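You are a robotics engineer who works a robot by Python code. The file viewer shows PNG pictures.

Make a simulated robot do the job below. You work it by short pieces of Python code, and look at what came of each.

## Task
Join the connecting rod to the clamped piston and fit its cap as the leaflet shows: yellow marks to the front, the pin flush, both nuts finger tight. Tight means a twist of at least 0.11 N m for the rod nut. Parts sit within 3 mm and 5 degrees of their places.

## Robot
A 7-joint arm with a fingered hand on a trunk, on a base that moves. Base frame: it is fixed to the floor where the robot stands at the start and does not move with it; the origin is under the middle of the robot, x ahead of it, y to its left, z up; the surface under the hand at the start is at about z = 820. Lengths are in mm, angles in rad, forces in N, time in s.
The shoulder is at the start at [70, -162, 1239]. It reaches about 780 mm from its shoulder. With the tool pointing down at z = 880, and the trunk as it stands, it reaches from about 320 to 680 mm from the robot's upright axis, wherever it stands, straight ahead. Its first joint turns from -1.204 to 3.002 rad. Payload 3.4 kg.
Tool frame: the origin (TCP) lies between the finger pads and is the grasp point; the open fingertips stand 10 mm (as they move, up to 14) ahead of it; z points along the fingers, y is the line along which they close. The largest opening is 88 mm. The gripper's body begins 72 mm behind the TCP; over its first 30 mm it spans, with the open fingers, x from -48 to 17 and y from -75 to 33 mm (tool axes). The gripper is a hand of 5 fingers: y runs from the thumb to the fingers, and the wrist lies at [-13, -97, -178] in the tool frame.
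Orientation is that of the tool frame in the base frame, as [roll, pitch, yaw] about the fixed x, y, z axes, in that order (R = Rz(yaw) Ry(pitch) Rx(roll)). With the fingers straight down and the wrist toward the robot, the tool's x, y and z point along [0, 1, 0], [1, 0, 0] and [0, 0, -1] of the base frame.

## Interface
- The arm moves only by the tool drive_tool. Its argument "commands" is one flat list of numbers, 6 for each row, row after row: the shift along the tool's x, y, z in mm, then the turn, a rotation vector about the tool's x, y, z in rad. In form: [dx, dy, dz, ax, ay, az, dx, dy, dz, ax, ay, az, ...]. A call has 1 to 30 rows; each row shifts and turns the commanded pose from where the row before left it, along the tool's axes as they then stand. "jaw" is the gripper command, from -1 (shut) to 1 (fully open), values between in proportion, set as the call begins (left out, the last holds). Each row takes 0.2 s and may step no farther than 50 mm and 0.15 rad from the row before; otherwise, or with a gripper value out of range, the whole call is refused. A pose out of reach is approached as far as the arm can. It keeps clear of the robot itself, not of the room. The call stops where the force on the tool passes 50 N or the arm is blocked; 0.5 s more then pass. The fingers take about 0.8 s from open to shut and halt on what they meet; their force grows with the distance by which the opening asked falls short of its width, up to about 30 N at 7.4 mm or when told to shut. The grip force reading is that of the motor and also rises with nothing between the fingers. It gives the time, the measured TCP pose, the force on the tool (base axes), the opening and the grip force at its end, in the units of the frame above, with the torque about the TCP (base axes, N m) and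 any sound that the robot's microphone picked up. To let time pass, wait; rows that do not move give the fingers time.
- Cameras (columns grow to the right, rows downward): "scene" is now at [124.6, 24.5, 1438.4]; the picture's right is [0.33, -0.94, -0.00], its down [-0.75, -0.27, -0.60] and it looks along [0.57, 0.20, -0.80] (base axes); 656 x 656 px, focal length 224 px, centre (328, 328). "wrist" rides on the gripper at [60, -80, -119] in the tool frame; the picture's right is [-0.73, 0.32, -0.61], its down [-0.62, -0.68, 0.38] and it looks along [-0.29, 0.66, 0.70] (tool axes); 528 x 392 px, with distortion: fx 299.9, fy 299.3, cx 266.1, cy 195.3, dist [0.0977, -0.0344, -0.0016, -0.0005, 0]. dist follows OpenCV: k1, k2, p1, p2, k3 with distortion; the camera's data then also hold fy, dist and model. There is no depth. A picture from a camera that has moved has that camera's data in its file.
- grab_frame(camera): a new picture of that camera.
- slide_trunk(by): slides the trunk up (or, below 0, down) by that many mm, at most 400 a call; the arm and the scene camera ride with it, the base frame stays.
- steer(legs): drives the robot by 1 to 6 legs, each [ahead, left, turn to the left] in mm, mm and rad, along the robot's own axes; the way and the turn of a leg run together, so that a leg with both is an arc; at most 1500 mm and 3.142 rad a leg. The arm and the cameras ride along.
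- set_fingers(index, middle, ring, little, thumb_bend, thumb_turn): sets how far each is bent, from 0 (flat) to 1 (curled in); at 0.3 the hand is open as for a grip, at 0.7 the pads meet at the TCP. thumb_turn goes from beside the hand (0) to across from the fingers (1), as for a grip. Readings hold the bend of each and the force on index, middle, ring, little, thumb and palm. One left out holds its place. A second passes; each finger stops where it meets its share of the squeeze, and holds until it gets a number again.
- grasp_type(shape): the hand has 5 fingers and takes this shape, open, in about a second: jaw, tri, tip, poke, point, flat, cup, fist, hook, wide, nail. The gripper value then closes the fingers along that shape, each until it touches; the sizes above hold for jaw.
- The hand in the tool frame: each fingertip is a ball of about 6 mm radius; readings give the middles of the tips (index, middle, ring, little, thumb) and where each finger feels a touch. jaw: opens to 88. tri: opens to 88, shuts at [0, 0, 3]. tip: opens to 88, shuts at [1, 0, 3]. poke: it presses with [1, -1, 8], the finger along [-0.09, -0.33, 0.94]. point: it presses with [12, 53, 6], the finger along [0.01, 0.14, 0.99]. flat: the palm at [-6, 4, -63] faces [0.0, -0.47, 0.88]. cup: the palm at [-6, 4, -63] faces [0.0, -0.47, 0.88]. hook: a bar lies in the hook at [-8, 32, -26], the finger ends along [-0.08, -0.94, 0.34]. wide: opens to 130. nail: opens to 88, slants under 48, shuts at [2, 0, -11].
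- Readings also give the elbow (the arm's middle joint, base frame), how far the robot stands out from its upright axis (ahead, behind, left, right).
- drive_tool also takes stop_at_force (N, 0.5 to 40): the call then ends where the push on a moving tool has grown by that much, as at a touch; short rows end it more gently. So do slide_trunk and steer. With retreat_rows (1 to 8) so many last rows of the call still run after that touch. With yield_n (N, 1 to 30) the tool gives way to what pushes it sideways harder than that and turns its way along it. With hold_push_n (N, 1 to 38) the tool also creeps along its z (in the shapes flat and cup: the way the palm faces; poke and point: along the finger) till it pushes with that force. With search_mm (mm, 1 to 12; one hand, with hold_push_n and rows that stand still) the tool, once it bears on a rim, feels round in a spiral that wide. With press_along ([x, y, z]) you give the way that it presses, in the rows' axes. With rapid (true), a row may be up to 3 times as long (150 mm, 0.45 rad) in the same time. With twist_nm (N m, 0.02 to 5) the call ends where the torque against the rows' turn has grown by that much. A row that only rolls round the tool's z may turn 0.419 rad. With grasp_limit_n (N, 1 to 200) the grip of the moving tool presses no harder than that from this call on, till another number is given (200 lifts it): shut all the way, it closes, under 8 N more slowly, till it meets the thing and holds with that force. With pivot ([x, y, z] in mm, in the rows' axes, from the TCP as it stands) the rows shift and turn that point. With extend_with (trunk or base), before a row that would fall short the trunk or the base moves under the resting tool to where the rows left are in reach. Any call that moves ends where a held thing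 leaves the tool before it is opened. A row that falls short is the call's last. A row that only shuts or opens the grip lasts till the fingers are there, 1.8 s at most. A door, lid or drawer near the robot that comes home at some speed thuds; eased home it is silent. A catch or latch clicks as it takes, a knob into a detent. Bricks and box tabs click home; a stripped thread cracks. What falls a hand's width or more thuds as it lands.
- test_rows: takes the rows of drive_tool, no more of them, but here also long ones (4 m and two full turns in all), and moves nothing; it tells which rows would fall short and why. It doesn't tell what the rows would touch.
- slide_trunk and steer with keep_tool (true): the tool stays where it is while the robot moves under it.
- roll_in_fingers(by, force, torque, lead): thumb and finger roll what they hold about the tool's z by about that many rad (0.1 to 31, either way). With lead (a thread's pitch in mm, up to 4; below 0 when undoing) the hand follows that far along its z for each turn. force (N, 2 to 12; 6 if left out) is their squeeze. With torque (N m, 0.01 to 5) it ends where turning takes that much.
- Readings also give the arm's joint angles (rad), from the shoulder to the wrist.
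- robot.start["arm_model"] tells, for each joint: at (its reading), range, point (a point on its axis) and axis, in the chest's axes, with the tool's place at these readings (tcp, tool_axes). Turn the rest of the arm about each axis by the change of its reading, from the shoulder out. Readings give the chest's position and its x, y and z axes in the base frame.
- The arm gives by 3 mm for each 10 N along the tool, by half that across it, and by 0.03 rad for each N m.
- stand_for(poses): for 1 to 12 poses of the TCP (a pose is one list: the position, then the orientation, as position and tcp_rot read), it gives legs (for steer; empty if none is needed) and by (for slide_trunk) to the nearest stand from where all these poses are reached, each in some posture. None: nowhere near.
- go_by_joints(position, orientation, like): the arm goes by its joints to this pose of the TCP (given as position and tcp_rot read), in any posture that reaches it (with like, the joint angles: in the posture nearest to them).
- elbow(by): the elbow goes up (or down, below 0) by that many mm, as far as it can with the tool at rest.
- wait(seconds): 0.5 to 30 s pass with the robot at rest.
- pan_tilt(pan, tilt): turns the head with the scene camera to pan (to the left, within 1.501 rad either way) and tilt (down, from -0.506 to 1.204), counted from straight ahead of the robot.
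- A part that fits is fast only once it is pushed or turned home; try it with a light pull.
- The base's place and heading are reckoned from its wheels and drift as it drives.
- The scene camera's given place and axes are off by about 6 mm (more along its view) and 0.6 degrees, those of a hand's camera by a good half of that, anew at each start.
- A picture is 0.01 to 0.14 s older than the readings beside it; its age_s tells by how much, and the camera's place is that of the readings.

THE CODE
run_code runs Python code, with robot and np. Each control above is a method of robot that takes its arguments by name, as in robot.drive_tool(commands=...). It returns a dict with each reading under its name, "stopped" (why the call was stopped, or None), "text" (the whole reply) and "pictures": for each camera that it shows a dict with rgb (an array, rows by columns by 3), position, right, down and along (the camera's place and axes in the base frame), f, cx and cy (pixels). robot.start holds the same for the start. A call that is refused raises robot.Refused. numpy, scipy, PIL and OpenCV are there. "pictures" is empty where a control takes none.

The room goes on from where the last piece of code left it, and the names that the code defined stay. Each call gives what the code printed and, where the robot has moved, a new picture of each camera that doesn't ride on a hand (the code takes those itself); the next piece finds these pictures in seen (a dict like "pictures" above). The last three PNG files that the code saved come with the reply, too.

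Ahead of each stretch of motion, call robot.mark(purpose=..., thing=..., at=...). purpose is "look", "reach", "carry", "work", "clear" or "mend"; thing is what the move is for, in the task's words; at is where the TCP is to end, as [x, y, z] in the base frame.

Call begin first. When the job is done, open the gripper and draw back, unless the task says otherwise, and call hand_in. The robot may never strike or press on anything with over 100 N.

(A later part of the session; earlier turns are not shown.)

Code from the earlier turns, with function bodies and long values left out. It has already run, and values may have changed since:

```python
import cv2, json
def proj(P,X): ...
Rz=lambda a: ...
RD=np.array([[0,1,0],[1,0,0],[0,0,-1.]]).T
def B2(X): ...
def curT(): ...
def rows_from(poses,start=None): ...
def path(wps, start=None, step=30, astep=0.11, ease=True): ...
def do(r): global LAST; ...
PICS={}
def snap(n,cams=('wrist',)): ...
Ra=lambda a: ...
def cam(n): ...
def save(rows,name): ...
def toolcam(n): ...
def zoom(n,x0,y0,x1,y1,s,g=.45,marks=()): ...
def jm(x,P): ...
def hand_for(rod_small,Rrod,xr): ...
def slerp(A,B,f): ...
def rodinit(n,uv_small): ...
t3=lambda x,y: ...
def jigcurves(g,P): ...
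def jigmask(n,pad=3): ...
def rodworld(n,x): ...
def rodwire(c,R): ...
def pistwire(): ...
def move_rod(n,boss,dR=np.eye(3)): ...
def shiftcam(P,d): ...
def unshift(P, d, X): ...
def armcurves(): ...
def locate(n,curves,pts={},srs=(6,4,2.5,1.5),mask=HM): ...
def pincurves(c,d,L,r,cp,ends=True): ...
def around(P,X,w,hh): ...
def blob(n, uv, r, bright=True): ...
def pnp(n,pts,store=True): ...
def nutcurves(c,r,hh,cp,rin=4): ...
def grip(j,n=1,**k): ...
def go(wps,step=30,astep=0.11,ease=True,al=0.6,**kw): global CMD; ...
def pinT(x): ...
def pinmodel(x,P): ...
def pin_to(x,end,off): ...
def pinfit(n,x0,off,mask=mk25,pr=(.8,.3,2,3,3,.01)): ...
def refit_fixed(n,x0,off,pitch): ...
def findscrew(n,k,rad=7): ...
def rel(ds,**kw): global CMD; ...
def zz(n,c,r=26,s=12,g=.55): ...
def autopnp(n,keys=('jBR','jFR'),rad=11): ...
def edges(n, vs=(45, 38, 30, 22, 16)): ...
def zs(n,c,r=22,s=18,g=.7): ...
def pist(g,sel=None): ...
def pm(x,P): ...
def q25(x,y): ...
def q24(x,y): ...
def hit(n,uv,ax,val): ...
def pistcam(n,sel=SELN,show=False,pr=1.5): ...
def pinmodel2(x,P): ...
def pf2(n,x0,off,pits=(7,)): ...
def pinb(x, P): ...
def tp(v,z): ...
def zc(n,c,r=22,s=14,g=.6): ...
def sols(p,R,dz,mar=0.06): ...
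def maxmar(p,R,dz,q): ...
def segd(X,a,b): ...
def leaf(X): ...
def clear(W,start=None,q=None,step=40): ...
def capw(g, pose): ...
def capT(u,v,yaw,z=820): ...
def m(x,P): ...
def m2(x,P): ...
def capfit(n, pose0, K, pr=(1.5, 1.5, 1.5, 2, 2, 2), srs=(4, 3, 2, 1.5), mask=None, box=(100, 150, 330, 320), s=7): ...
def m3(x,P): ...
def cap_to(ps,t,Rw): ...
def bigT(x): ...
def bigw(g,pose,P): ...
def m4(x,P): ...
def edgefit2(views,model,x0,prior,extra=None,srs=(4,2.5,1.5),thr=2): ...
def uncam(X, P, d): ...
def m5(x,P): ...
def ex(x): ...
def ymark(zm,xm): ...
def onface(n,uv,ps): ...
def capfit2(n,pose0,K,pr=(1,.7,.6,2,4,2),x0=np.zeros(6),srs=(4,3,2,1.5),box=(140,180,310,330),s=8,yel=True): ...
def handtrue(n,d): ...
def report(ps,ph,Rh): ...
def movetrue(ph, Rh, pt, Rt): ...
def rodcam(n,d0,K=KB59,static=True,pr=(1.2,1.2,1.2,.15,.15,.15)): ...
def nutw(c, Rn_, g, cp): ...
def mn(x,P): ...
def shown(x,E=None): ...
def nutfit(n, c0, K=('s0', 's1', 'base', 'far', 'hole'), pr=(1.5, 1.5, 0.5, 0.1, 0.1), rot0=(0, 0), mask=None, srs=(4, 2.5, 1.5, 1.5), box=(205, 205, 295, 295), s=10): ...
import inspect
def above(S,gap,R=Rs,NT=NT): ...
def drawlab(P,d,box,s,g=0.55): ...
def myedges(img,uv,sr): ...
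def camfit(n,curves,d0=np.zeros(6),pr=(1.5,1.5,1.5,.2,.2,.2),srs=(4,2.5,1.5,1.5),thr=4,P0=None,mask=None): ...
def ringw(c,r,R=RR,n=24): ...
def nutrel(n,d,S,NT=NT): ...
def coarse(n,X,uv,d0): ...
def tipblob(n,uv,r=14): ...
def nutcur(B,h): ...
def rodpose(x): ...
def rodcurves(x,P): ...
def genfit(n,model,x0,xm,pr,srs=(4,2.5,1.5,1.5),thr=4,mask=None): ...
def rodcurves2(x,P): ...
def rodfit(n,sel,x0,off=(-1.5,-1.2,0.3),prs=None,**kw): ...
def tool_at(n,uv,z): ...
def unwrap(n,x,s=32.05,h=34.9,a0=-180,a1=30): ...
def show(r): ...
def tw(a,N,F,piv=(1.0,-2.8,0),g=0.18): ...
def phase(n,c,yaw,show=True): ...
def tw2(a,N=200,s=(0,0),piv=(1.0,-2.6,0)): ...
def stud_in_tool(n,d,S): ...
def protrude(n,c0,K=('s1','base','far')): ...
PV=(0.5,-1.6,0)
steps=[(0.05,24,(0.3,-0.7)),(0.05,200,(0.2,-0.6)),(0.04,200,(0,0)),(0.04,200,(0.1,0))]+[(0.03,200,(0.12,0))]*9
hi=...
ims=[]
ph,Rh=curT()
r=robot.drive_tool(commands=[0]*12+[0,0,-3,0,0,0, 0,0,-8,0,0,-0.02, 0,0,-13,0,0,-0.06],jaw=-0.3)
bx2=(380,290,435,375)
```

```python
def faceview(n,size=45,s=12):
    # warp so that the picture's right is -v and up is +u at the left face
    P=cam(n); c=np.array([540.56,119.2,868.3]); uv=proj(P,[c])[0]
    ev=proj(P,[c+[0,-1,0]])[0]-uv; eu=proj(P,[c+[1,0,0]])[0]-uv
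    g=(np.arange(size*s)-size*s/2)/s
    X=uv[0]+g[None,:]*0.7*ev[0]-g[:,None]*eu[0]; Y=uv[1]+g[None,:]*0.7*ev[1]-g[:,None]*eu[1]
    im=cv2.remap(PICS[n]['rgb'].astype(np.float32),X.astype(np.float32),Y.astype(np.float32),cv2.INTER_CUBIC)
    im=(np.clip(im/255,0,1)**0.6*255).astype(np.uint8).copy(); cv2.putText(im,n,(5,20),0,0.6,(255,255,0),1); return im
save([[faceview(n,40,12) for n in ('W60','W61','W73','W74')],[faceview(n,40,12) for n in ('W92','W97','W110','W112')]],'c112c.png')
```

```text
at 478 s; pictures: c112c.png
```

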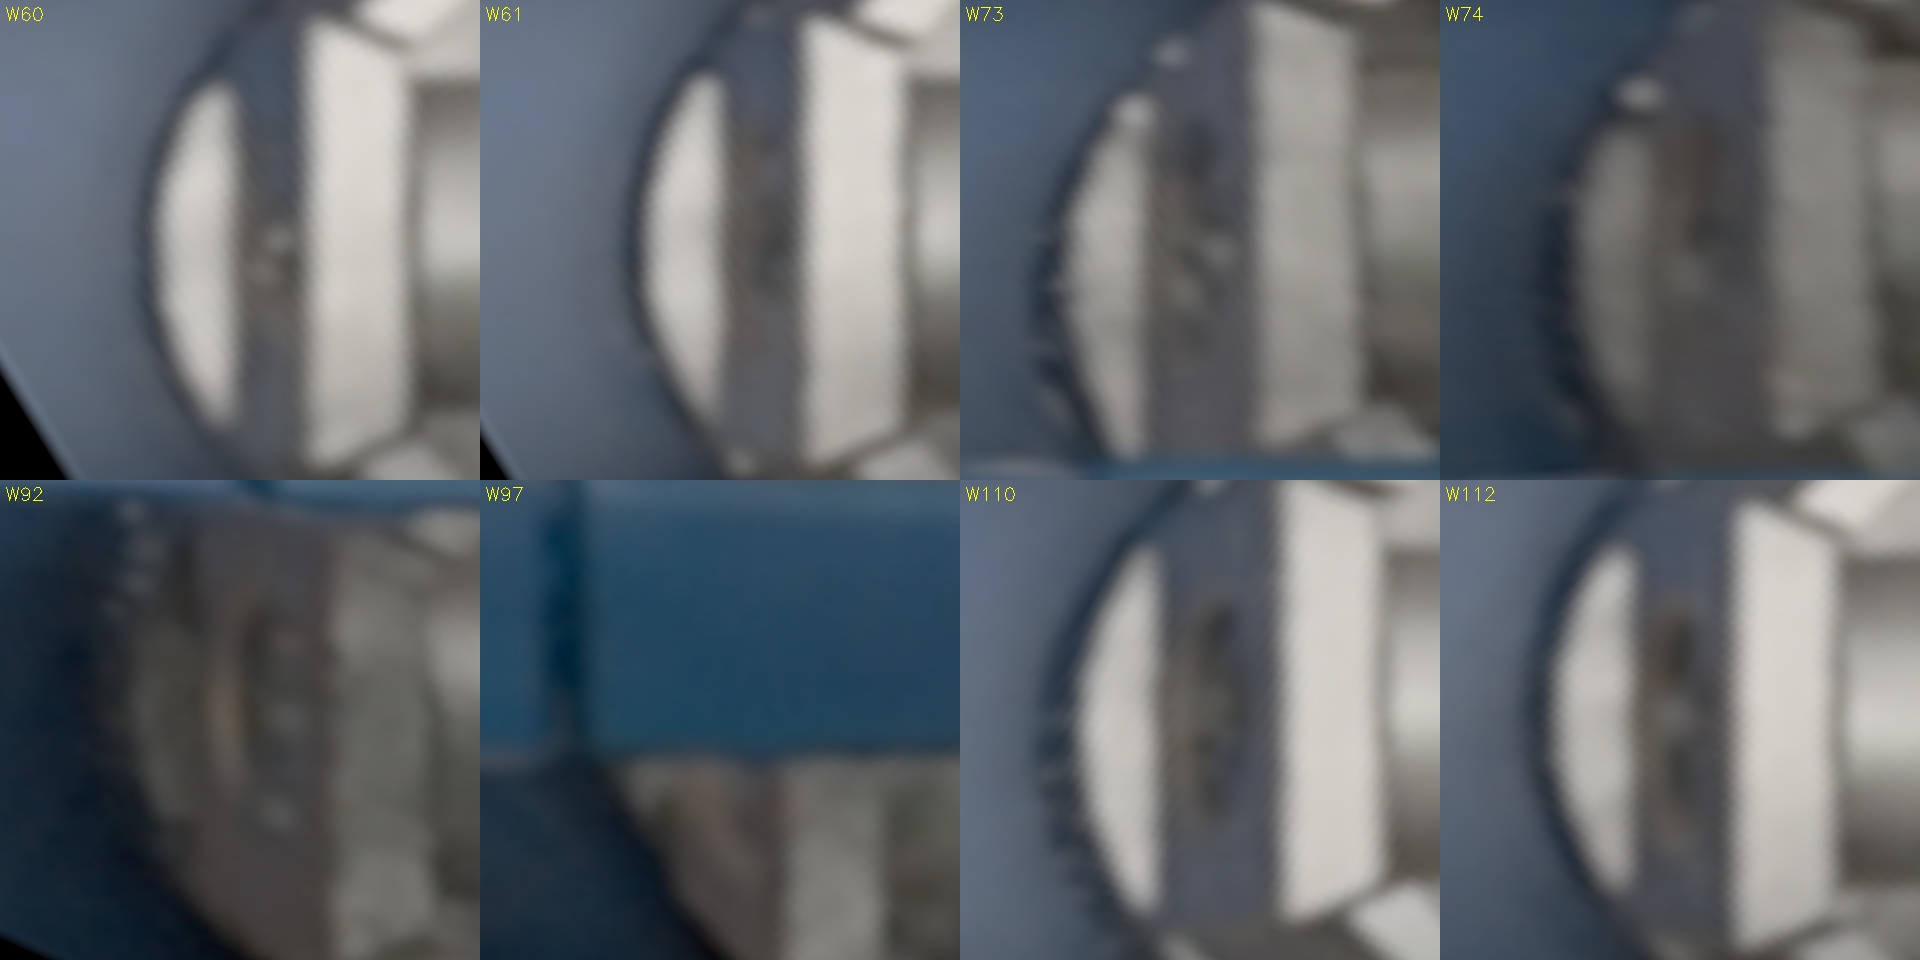

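```python
Pt=toolcam('W112'); face=np.array([540.56,50.2,868.3])
for p in ([470,-60,1060],[480,-90,1050],[500,-100,1040],[450,-80,1080]):
    for yaw in (0,15,30):
        R=Rz(yaw*np.pi/180)@RD; p=np.array(p,float)
        cp=p+R@Pt['position']; dv=cp-face
        print(p,yaw,proj(Pt,[R.T@(face-p)])[0].round(0),np.linalg.norm(dv).round(0),np.degrees(np.arcsin(-dv[1]/np.linalg.norm(dv))).round(0))
```

```text
[ 470.  -60. 1060.] 0 [ 85. 176.] 353.0 8.0
[ 470.  -60. 1060.] 15 [122. 174.] 363.0 12.0
[ 470.  -60. 1060.] 30 [155. 179.] 372.0 16.0
[ 480.  -90. 1050.] 0 [ 47. 157.] 346.0 14.0
[ 480.  -90. 1050.] 15 [ 95. 151.] 357.0 17.0
[ 480.  -90. 1050.] 30 [137. 154.] 369.0 21.0
[ 500. -100. 1040.] 0 [ 17. 158.] 331.0 16.0
[ 500. -100. 1040.] 15 [ 70. 145.] 344.0 19.0
[ 500. -100. 1040.] 30 [117. 144.] 356.0 23.0
[ 450.  -80. 1080.] 0 [ 76. 160.] 383.0 11.0
[ 450.  -80. 1080.] 15 [120. 160.] 394.0 14.0
[ 450.  -80. 1080.] 30 [156. 168.] 404.0 17.0
at 478 s; pictures: none, as the robot has not moved
```

```python
p0,R0=curT(); Re=Rz(25*np.pi/180)@RD; pe=np.array([480.,-100,1055])
W=[(p0+[-6,-6,22],slerp(R0,Re,0.12)),(np.array([485,0,1080.]),slerp(R0,Re,0.55)),(pe,Re)]
clear(W,step=30)
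t=robot.test_rows(commands=rows_from(path(W,step=30)))['text']; print(t[:200])
if t.startswith('every row is in reach'):
    robot.mark(purpose='clear',thing='piston and rod',at=B2(pe).tolist())
    CMD=None
    r=go(W,step=30,jaw=1)
    snap('113',('wrist','scene'))
    uv=proj(cam('W113'),[face])[0].astype(int); print(uv)
    save([[zoom('W113',0,0,528,392,2.2)[:860],zoom('W113',uv[0]-35,uv[1]-43,uv[0]+35,uv[1]+43,10)]],'c113.png')
    bx2=(380,290,435,375)
    save([[zoom('S67',*bx2,11),zoom('S113',*bx2,11)]],'c113b.png')
```

```text
[ 503.   80. 1074.] 0.0 forearm 241 wrist 159 hand 34 leaflet 224 elbow [ 347.  -22. 1406.]
[ 499.   61. 1076.] 0.0 forearm 241 wrist 162 hand 45 leaflet 233 elbow [ 337.  -50. 1417.]
[ 494.   40. 1078.] 0.1 forearm 244 wrist 168 hand 60 leaflet 254 elbow [ 325.  -83. 1424.]
[ 489.   20. 1079.] 0.1 forearm 252 wrist 178 hand 79 leaflet 293 elbow [ 311. -120. 1425.]
[ 485.   -1. 1080.] 0.1 forearm 264 wrist 192 hand 98 leaflet 329 elbow [ 293. -161. 1421.]
[ 484.  -26. 1074.] 0.0 forearm 274 wrist 204 hand 119 leaflet 376 elbow [ 277. -219. 1388.]
[ 482.  -51. 1067.] 0.0 forearm 290 wrist 220 hand 133 leaflet 999 elbow [ 252. -267. 1350.]
[ 481.  -75. 1061.] 0.0 forearm 309 wrist 239 hand 147 leaflet 999 elbow [ 224. -300. 1313.]
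[ 480. -100. 1055.] 0.0 forearm 331 wrist 259 hand 159 leaflet 999 elbow [ 200. -318. 1284.]
every row is in reach
fingertips at the last pose, as now bent (base frame): [[503.0, 74.0, 1052.0], [489.0, 52.0, 1096.0], [497.0, 40.0, 1102.0], [503.0, 32.0, 1108.0], [471.0, 44.0, 1054.0]]
stop: None | pos [ 479.91  -99.73 1056.9 ] rot(deg vs down) [-0.18 -0.25 24.7 ] | F [0.16 0.16 0.6 ] T [-0.02 -0.03 -0.03] | w 82.9 gf 0.1 [0.1, 0.0, 0.0, 0.0, 0.0, 0.1] | q [2.173, 1.314, -2.138, 2.206, -1.759, 0.92, -2.613] chest z 1204.1 t 483.1
    joints allow a turn about the tool's z of : [1.745, -0.175]
[115 146]
at 483 s; pictures: scene, c113.png, c113b.png
```

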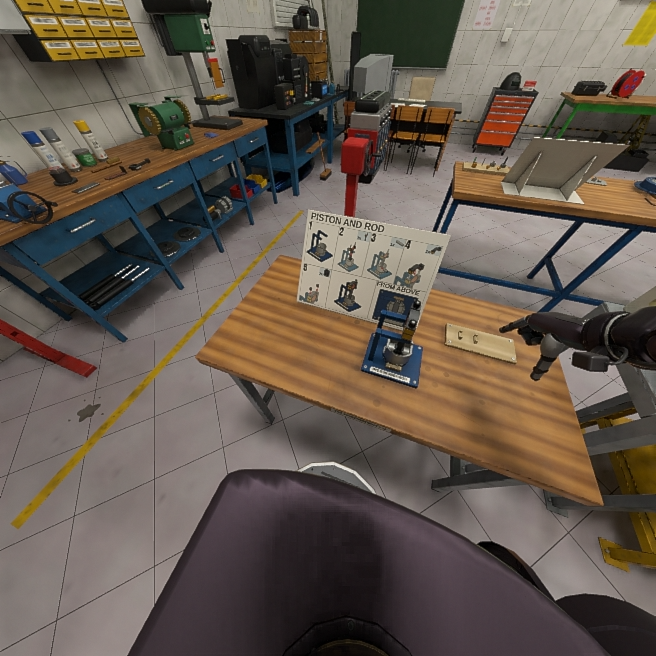

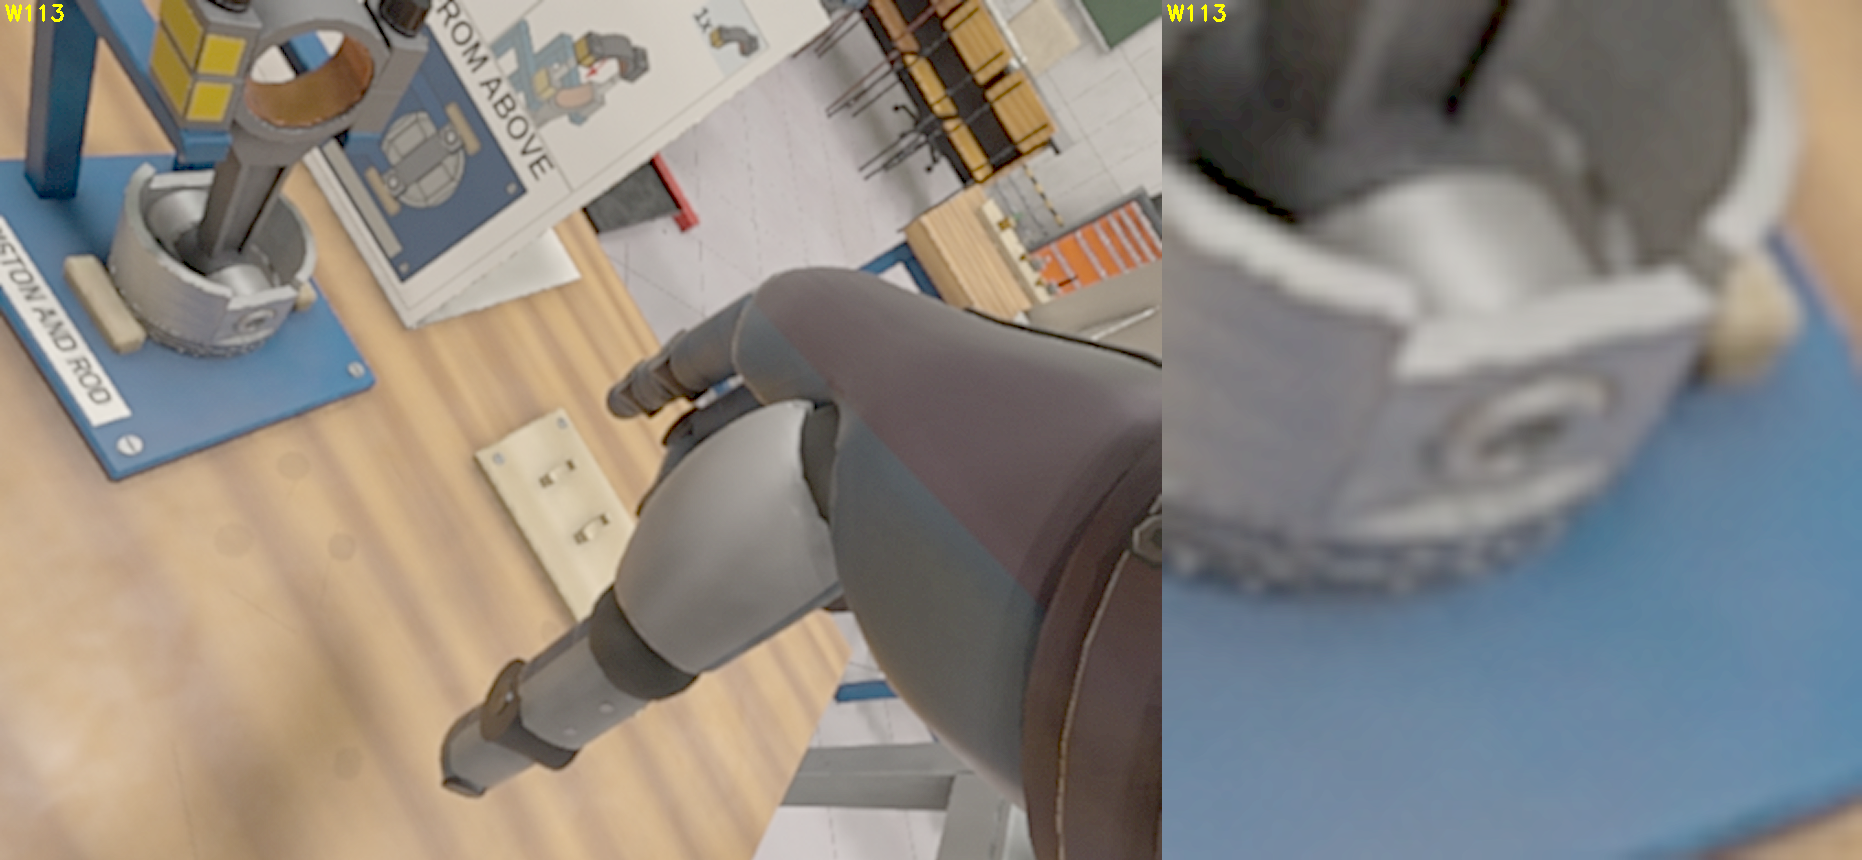

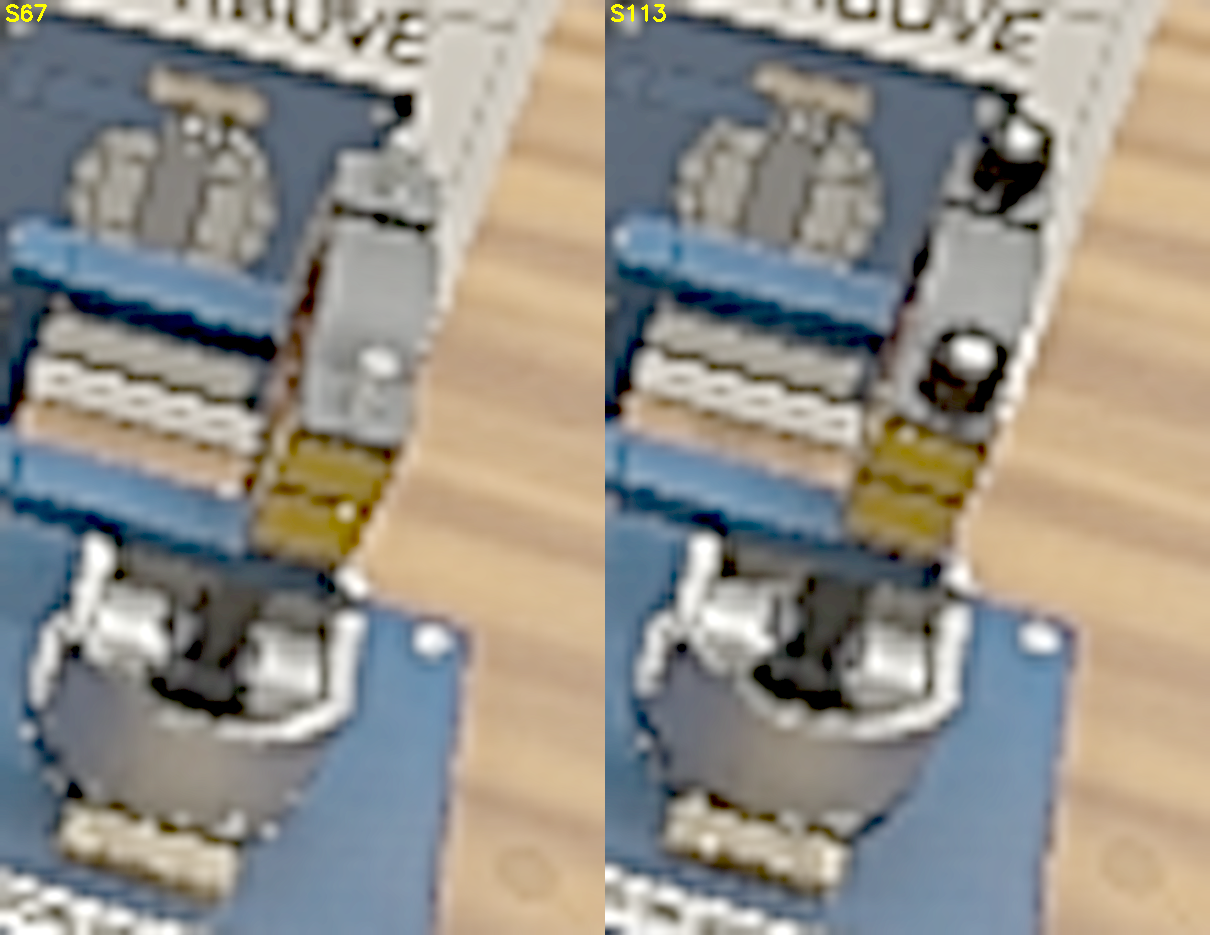

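```python
L=[]
for k in PICS:
    if k[0]=='W':
        try:
            P=cam(k); uv=proj(P,[face])[0]; dv=P['position']-face
            num=int(''.join(c for c in k if c.isdigit()) or 0)
            if 0<uv[0]<528 and 0<uv[1]<392 and dv[1]<-30 and dv@P['along']<0 and num>44: print(k,P['position'].round(0),uv.round(0),np.linalg.norm(dv).round(0),np.degrees(np.arcsin(-dv[1]/np.linalg.norm(dv))).round(0)); L.append(k)
        except Exception as e: pass
def facerect(n,v=50.2,W=60,H=60,s=8,c=(540.56,868.3)):
    P=cam(n); gu=(np.arange(W*s)-W*s/2)/s; gz=(np.arange(H*s)-H*s/2)/s
    U,Z=np.meshgrid(c[0]+gu,c[1]-gz); uv=proj(P,np.c_[U.ravel(),0*U.ravel()+v,Z.ravel()])
    im=cv2.remap(PICS[n]['rgb'].astype(np.float32),uv[:,0].reshape(U.shape).astype(np.float32),uv[:,1].reshape(U.shape).astype(np.float32),cv2.INTER_CUBIC)
    im=(np.clip(im/255,0,1)**0.7*255).astype(np.uint8).copy(); cv2.putText(im,n,(5,20),0,0.6,(255,255,0),1); return im
L=L[-8:]
ims=[facerect(k) for k in L]
while len(ims)%4: ims.append(ims[0]*0)
save([ims[i:i+4] for i in range(0,len(ims),4)],'c113c.png')
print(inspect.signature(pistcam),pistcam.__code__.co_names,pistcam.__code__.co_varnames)
```

```text
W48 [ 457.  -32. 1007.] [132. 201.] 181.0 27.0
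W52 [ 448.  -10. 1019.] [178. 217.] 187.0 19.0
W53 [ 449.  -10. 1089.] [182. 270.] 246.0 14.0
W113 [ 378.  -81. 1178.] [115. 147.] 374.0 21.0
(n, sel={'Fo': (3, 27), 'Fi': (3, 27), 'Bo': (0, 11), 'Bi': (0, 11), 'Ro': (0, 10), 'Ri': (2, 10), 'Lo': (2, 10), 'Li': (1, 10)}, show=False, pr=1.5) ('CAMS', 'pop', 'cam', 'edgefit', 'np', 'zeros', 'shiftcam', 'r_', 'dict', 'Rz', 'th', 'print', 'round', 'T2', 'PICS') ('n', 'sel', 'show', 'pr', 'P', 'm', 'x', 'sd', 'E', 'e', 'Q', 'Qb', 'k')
at 483 s; pictures: c113c.png
```

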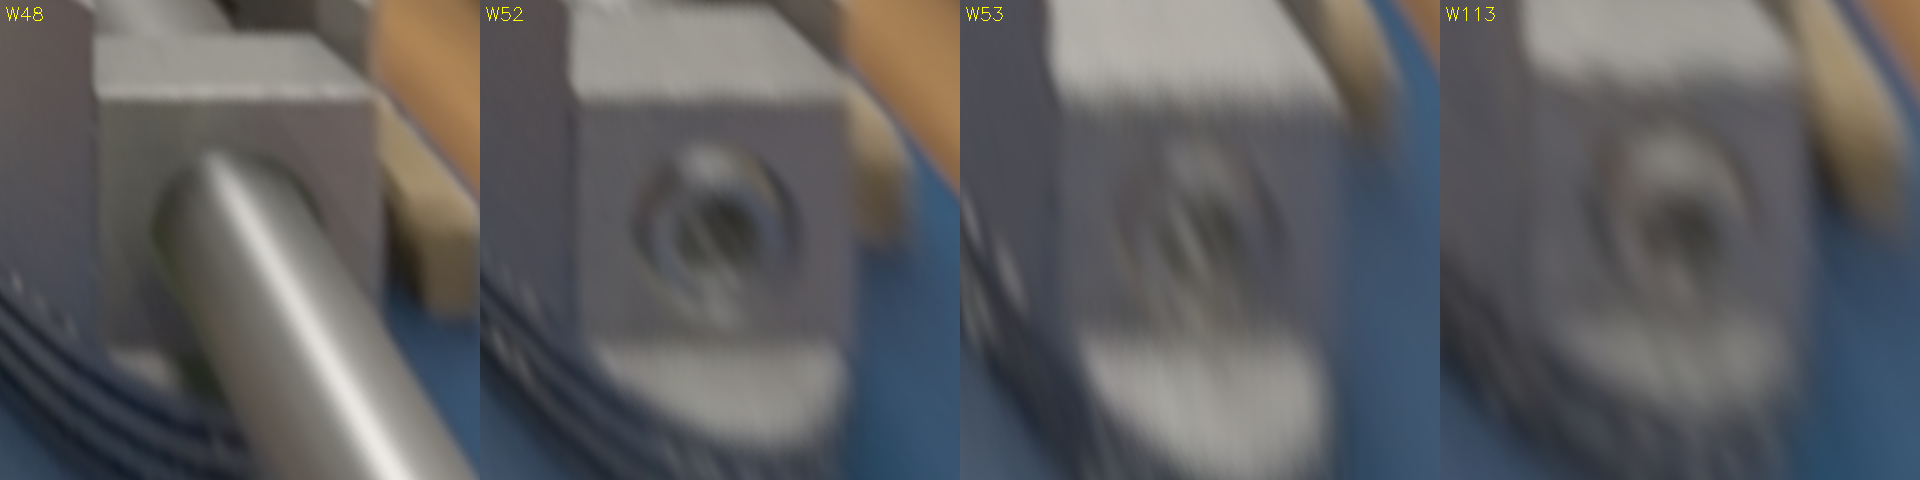

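```python
s=8; P=cam('W113'); g=(np.arange(480)-240)/s
U,Z=np.meshgrid(540.56+g,868.3-g)
uv=proj(P,np.c_[U.ravel(),0*U.ravel()+50.2,Z.ravel()]).reshape(480,480,2)
J=np.c_[(uv[240,248]-uv[240,240])/8,(uv[248,240]-uv[240,240])/8]   # px per rectified px
Ji=np.linalg.inv(J); Cv=Ji@Ji.T*0.62**2
yy,xx=np.mgrid[-45:46,-45:46]; Q=np.linalg.inv(Cv); K=np.exp(-0.5*(Q[0,0]*xx**2+2*Q[0,1]*xx*yy+Q[1,1]*yy**2)); K/=K.sum()
ref=facerect('W52').astype(np.float32); cur_=facerect('W113').astype(np.float32)
dv=P['position']-face; sh=np.array([dv[0]/dv[1],-dv[2]/dv[1]])*s   # shift per mm of protrusion
Y,X=np.mgrid[:480,:480]; outs=[]
for p in (-1,0,0.5,1,2):
    im=ref.copy()
    for q in (np.linspace(0,p,8) if p>0 else [p]):
        M=np.float32([[1,0,sh[0]*q],[0,1,sh[1]*q]]); w=cv2.warpAffine(ref,M,(480,480))
        m=np.hypot(X-238-sh[0]*q,Y-235-sh[1]*q)<(70 if p>0 else 50)
        if p<0: m&=np.hypot(X-238,Y-235)<72
        im[m]=w[m]
    b=cv2.filter2D(im,-1,K.astype(np.float32)); outs.append(b)
    t=b[70:380,80:400].mean(2); res=cv2.matchTemplate(cur_[30:420,40:440].mean(2),t,cv2.TM_CCOEFF_NORMED); _,mx,_,loc=cv2.minMaxLoc(res)
    a=cur_[30+loc[1]:30+loc[1]+310,40+loc[0]:40+loc[0]+320].mean(2); m=np.hypot(X-238,Y-235)[70:380,80:400]<95
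    print(p,round(mx,3),loc,'pin area corr %.3f'%np.corrcoef(a[m],t[m])[0,1])
save([[o.astype(np.uint8) for o in (outs[1],outs[3],outs[4],cur_)]],'c113d.png')
```

```text
-1 0.811 (35, 21) pin area corr 0.169
0 0.861 (36, 21) pin area corr 0.568
0.5 0.886 (34, 20) pin area corr 0.743
1 0.9 (33, 19) pin area corr 0.839
2 0.896 (32, 16) pin area corr 0.810
at 483 s; pictures: c113d.png
```

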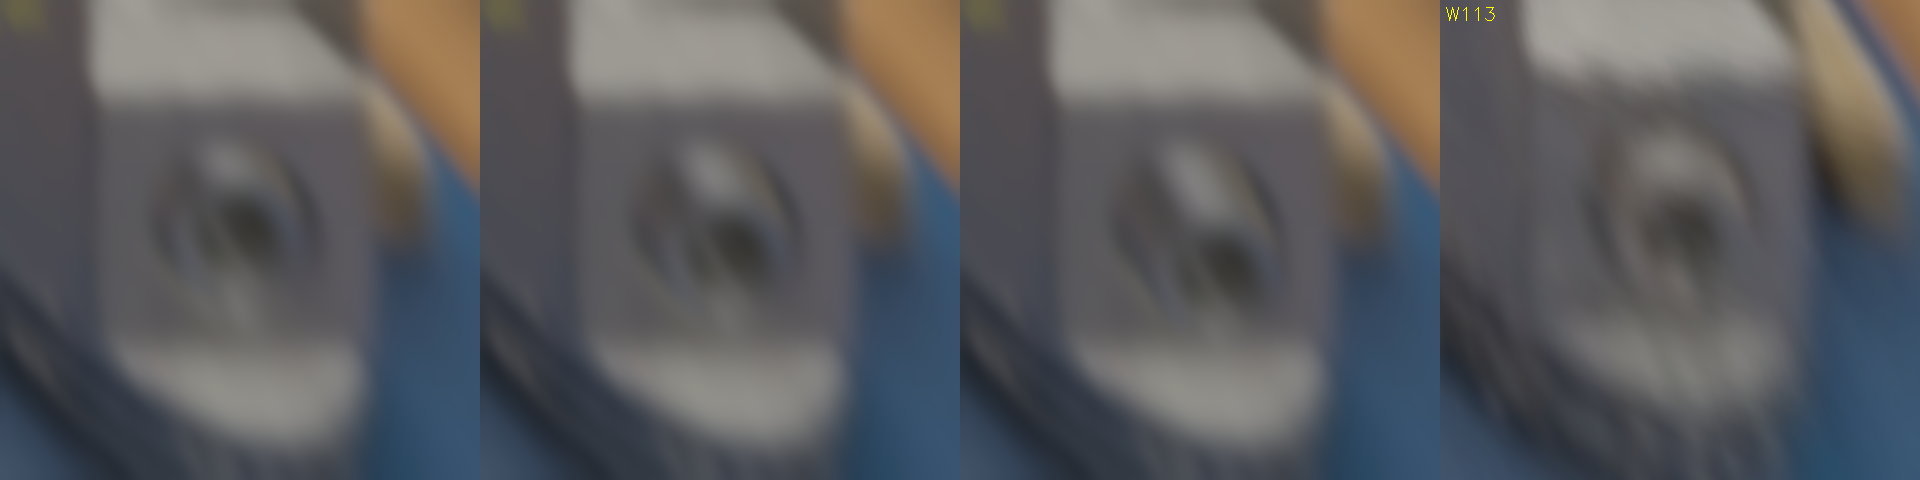

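```python
def ptest(n,ps=(-1,-0.5,0,0.5,1,1.5,2),sig=0.62):
    P=cam(n); uv=proj(P,np.c_[U.ravel(),0*U.ravel()+50.2,Z.ravel()]).reshape(480,480,2)
    J=np.c_[(uv[240,248]-uv[240,240])/8,(uv[248,240]-uv[240,240])/8]; Ji=np.linalg.inv(J); Q=np.linalg.inv(Ji@Ji.T*sig**2)
    K=np.exp(-0.5*(Q[0,0]*xx**2+2*Q[0,1]*xx*yy+Q[1,1]*yy**2)); K/=K.sum()
    cur_=facerect(n).astype(np.float32); dv=P['position']-face; sh=np.array([dv[0]/dv[1],-dv[2]/dv[1]])*8; out=[]
    b0=cv2.filter2D(ref,-1,K.astype(np.float32)).mean(2)
    mk_=(np.hypot(X-238,Y-235)>105)[70:380,80:400].astype(np.float32)
    res=cv2.matchTemplate(cur_[30:420,40:440].mean(2),b0[70:380,80:400],cv2.TM_CCOEFF_NORMED,mask=mk_); _,mx,_,loc=cv2.minMaxLoc(res)
    a=cur_[30+loc[1]:30+loc[1]+310,40+loc[0]:40+loc[0]+320].mean(2); m=np.hypot(X-238,Y-235)[70:380,80:400]<85
    for p in ps:
        im=ref.copy()
        for q in (np.linspace(0,p,8) if p>0 else [p]):
            w=cv2.warpAffine(ref,np.float32([[1,0,sh[0]*q],[0,1,sh[1]*q]]),(480,480))
            mm=np.hypot(X-238-sh[0]*q,Y-235-sh[1]*q)<(70 if p>0 else 50)
            if p<0: mm&=np.hypot(X-238,Y-235)<72
            im[mm]=w[mm]
        t=cv2.filter2D(im,-1,K.astype(np.float32))[70:380,80:400].mean(2); out.append(round(np.corrcoef(a[m],t[m])[0,1],2))
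    print(n,loc,dict(zip(ps,out)))
ptest('W53'); ptest('W113')
ims=[facerect(k,v=119.2)[:, ::-1].copy() for k in ('W60','W61','W73','W74','W101','W107','W110','W112')]
save([ims[:4],ims[4:]],'c113e.png')
```

```text
W53 (34, 36) {-1: np.float64(0.46), -0.5: np.float64(0.6), 0: np.float64(0.73), 0.5: np.float64(0.76), 1: np.float64(0.63), 1.5: np.float64(0.42), 2: np.float64(0.22)}
W113 (35, 18) {-1: np.float64(0.07), -0.5: np.float64(0.29), 0: np.float64(0.51), 0.5: np.float64(0.73), 1: np.float64(0.85), 1.5: np.float64(0.87), 2: np.float64(0.81)}
at 483 s; pictures: c113e.png
```

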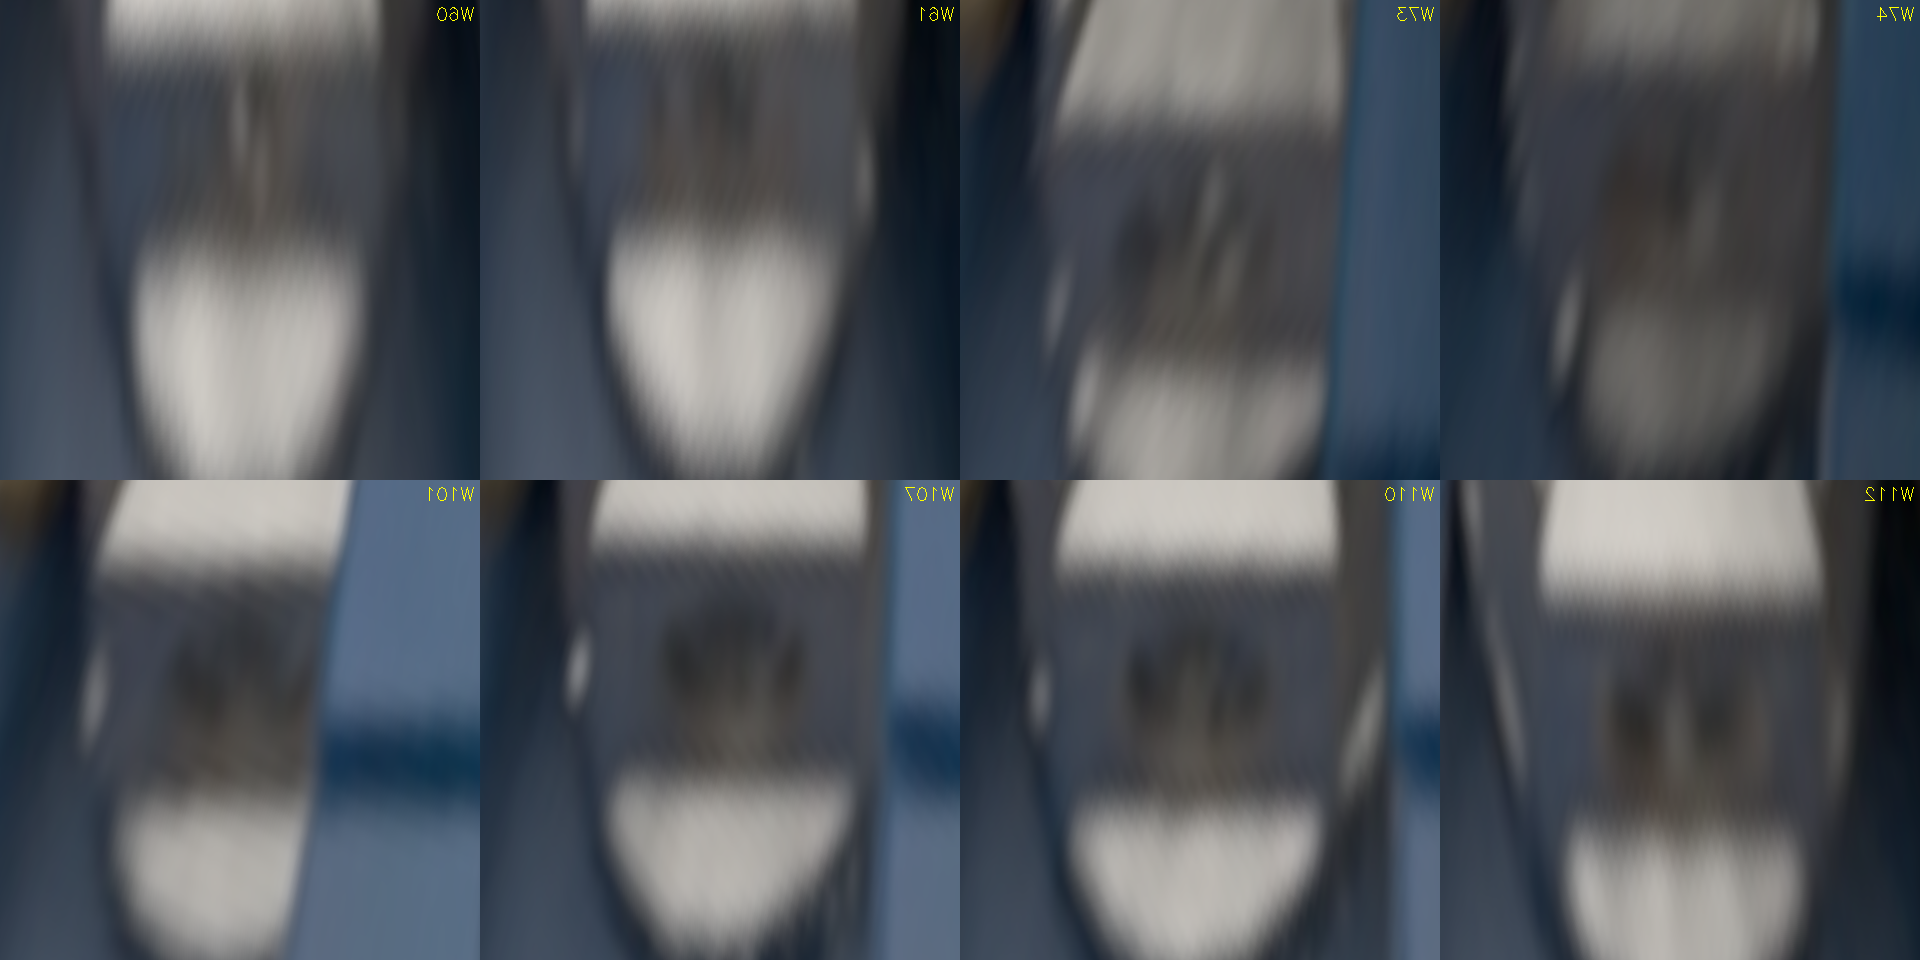

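```python
import inspect
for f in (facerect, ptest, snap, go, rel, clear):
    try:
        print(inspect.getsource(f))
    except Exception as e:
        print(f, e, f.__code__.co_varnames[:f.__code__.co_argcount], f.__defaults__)
print(Ra)
print(curT())
print(list(PICS.keys())[-12:])
```

```text
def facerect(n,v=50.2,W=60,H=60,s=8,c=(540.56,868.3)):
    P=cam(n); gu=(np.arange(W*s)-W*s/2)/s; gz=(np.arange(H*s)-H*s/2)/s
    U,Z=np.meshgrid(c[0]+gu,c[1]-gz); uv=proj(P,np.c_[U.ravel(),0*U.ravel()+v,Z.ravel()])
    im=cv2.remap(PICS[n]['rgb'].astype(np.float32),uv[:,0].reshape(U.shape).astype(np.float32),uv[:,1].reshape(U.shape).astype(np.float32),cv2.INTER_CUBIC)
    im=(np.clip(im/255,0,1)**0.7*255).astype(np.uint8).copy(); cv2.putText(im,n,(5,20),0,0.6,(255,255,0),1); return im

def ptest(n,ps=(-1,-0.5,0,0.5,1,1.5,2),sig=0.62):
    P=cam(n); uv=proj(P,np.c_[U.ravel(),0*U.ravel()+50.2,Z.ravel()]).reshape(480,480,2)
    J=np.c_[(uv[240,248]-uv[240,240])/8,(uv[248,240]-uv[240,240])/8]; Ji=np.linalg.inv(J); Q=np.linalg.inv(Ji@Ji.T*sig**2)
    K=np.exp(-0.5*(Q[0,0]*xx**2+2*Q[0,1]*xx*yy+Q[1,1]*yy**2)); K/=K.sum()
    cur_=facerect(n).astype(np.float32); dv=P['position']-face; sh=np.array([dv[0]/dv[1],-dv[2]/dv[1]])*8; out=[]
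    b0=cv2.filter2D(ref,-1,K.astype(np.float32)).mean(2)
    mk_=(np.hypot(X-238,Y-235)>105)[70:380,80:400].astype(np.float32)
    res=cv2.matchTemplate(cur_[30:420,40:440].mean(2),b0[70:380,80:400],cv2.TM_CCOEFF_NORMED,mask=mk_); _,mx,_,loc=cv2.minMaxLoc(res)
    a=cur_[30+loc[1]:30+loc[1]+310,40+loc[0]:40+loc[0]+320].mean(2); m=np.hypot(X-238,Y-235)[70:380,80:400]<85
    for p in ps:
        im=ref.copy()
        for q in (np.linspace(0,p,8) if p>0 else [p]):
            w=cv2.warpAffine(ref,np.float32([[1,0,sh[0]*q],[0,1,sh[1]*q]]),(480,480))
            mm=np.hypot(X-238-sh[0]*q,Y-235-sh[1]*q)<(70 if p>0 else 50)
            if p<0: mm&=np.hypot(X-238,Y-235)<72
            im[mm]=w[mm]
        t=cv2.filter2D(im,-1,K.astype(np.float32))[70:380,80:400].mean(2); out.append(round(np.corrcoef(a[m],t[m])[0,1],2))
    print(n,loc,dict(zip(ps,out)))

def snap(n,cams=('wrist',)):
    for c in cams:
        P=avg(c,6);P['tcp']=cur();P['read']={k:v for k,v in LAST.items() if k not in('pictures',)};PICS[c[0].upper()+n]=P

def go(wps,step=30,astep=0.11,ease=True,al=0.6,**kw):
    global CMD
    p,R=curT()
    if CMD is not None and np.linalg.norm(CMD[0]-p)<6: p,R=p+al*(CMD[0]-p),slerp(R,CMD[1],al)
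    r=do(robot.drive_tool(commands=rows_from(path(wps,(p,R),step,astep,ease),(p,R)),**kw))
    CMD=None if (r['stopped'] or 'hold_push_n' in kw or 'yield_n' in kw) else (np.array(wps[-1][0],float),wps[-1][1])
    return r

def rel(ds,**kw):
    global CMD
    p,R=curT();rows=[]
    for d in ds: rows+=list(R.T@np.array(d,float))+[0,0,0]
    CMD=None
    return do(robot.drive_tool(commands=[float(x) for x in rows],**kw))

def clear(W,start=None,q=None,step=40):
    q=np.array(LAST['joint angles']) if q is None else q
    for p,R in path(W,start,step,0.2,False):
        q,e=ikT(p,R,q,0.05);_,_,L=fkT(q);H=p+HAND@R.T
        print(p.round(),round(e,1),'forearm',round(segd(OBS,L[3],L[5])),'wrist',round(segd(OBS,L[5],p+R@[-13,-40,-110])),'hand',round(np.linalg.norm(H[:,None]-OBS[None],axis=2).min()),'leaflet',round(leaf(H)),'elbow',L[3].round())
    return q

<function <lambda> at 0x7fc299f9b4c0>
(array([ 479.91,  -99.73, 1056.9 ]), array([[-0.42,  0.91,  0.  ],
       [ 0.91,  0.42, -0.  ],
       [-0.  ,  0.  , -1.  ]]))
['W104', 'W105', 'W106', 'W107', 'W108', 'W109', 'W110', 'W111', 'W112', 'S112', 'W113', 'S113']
at 483 s; pictures: none, as the robot has not moved
```

```python
print(list(PICS.keys()))
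for n in ('W50','W51','W52','W53','W113'):
    if n in PICS:
        print(n, PICS[n]['tcp'], cam(n)['position'])
save([[facerect('W52'),facerect('W53'),facerect('W113')]],'a.png')
from PIL import Image
Image.fromarray(np.clip(PICS['W113']['rgb'],0,255).astype(np.uint8)).resize((1056,784)).save('b.png')
Image.fromarray(np.clip(PICS['S113']['rgb'],0,255).astype(np.uint8)).resize((1312,1312)).save('c.png')
```

```text
['W0', 'S0', 'W1', 'S1', 'W2', 'S2', 'W3', 'W4', 'S4', 'W5', 'S5', 'W6', 'S6', 'W7', 'S7', 'W8', 'S8', 'W9', 'S9', 'W10', 'W11', 'W12', 'W13', 'W14', 'W15', 'W16', 'S16', 'W17', 'S17', 'W18', 'S18', 'W19', 'W20', 'S20', 'W21', 'S21', 'W22', 'S22', 'W23', 'S23', 'W24', 'S24', 'W25', 'W26', 'S26', 'W27', 'S27', 'W28', 'W29', 'W30', 'W31', 'W32', 'S32', 'W33', 'S33', 'W34', 'W35', 'W36', 'W37', 'W38', 'W39', 'S39', 'W40', 'S40', 'W41', 'W42', 'W43', 'S43', 'W44', 'W45', 'S45', 'W46', 'W47', 'S47', 'W48', 'S48', 'W49', 'S49', 'W50', 'W51', 'S51', 'W52', 'W53', 'S53', 'W54', 'S54', 'W55', 'W56', 'W57', 'W58', 'S58', 'W59', 'S59', 'W60', 'S60', 'W61', 'S61', 'W62', 'S62', 'W63', 'S63', 'W64', 'W65', 'W66', 'W67', 'S67', 'W68', 'S68', 'W69', 'S69', 'W70', 'W71', 'S71s', 'W72', 'W73', 'S73s', 'W74', 'S74', 'W75', 'S75', 'W76', 'W77', 'W78', 'W79', 'S79', 'W80', 'W81', 'W82', 'W83', 'S83', 'W84', 'W85', 'W86', 'S86s', 'W87', 'W88', 'W89', 'W90', 'W91', 'W92', 'W93', 'W94', 'W95', 'W96', 'W97', 'W98', 'S98', 'W99', 'W100', 'S100', 'W101', 'W102', 'W103', 'W104', 'W105', 'W106', 'W107', 'W108', 'W109', 'W110', 'W111', 'W112', 'S112', 'W113', 'S113']
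W50 (array([500. , 211.7, 869.9]), array([[-0.28,  0.95, -0.16],
       [ 0.82,  0.32,  0.47],
       [ 0.5 , -0.  , -0.87]])) [ 456.21   30.74 1004.87]
W51 (array([499.5, 212.4, 870.5]), array([[-0.27,  0.95, -0.16],
       [ 0.82,  0.32,  0.47],
       [ 0.5 , -0.  , -0.87]])) [ 456.37   32.27 1005.11]
W52 (array([506.3, 170.8, 884.6]), array([[-0.28,  0.95, -0.16],
       [ 0.82,  0.33,  0.47],
       [ 0.5 ,  0.  , -0.87]])) [ 448.29  -10.12 1019.14]
W53 (array([505.5, 170. , 953.4]), array([[-0.28,  0.95, -0.16],
       [ 0.82,  0.33,  0.47],
       [ 0.5 ,  0.  , -0.87]])) [ 448.55  -10.06 1088.85]
W113 (array([ 486.5,   59.8, 1056.9]), array([[-0.69,  0.73,  0.01],
       [ 0.73,  0.69, -0.  ],
       [-0.  ,  0.  , -1.  ]])) [ 377.64  -80.75 1177.84]
at 483 s; pictures: a.png, b.png, c.png
```

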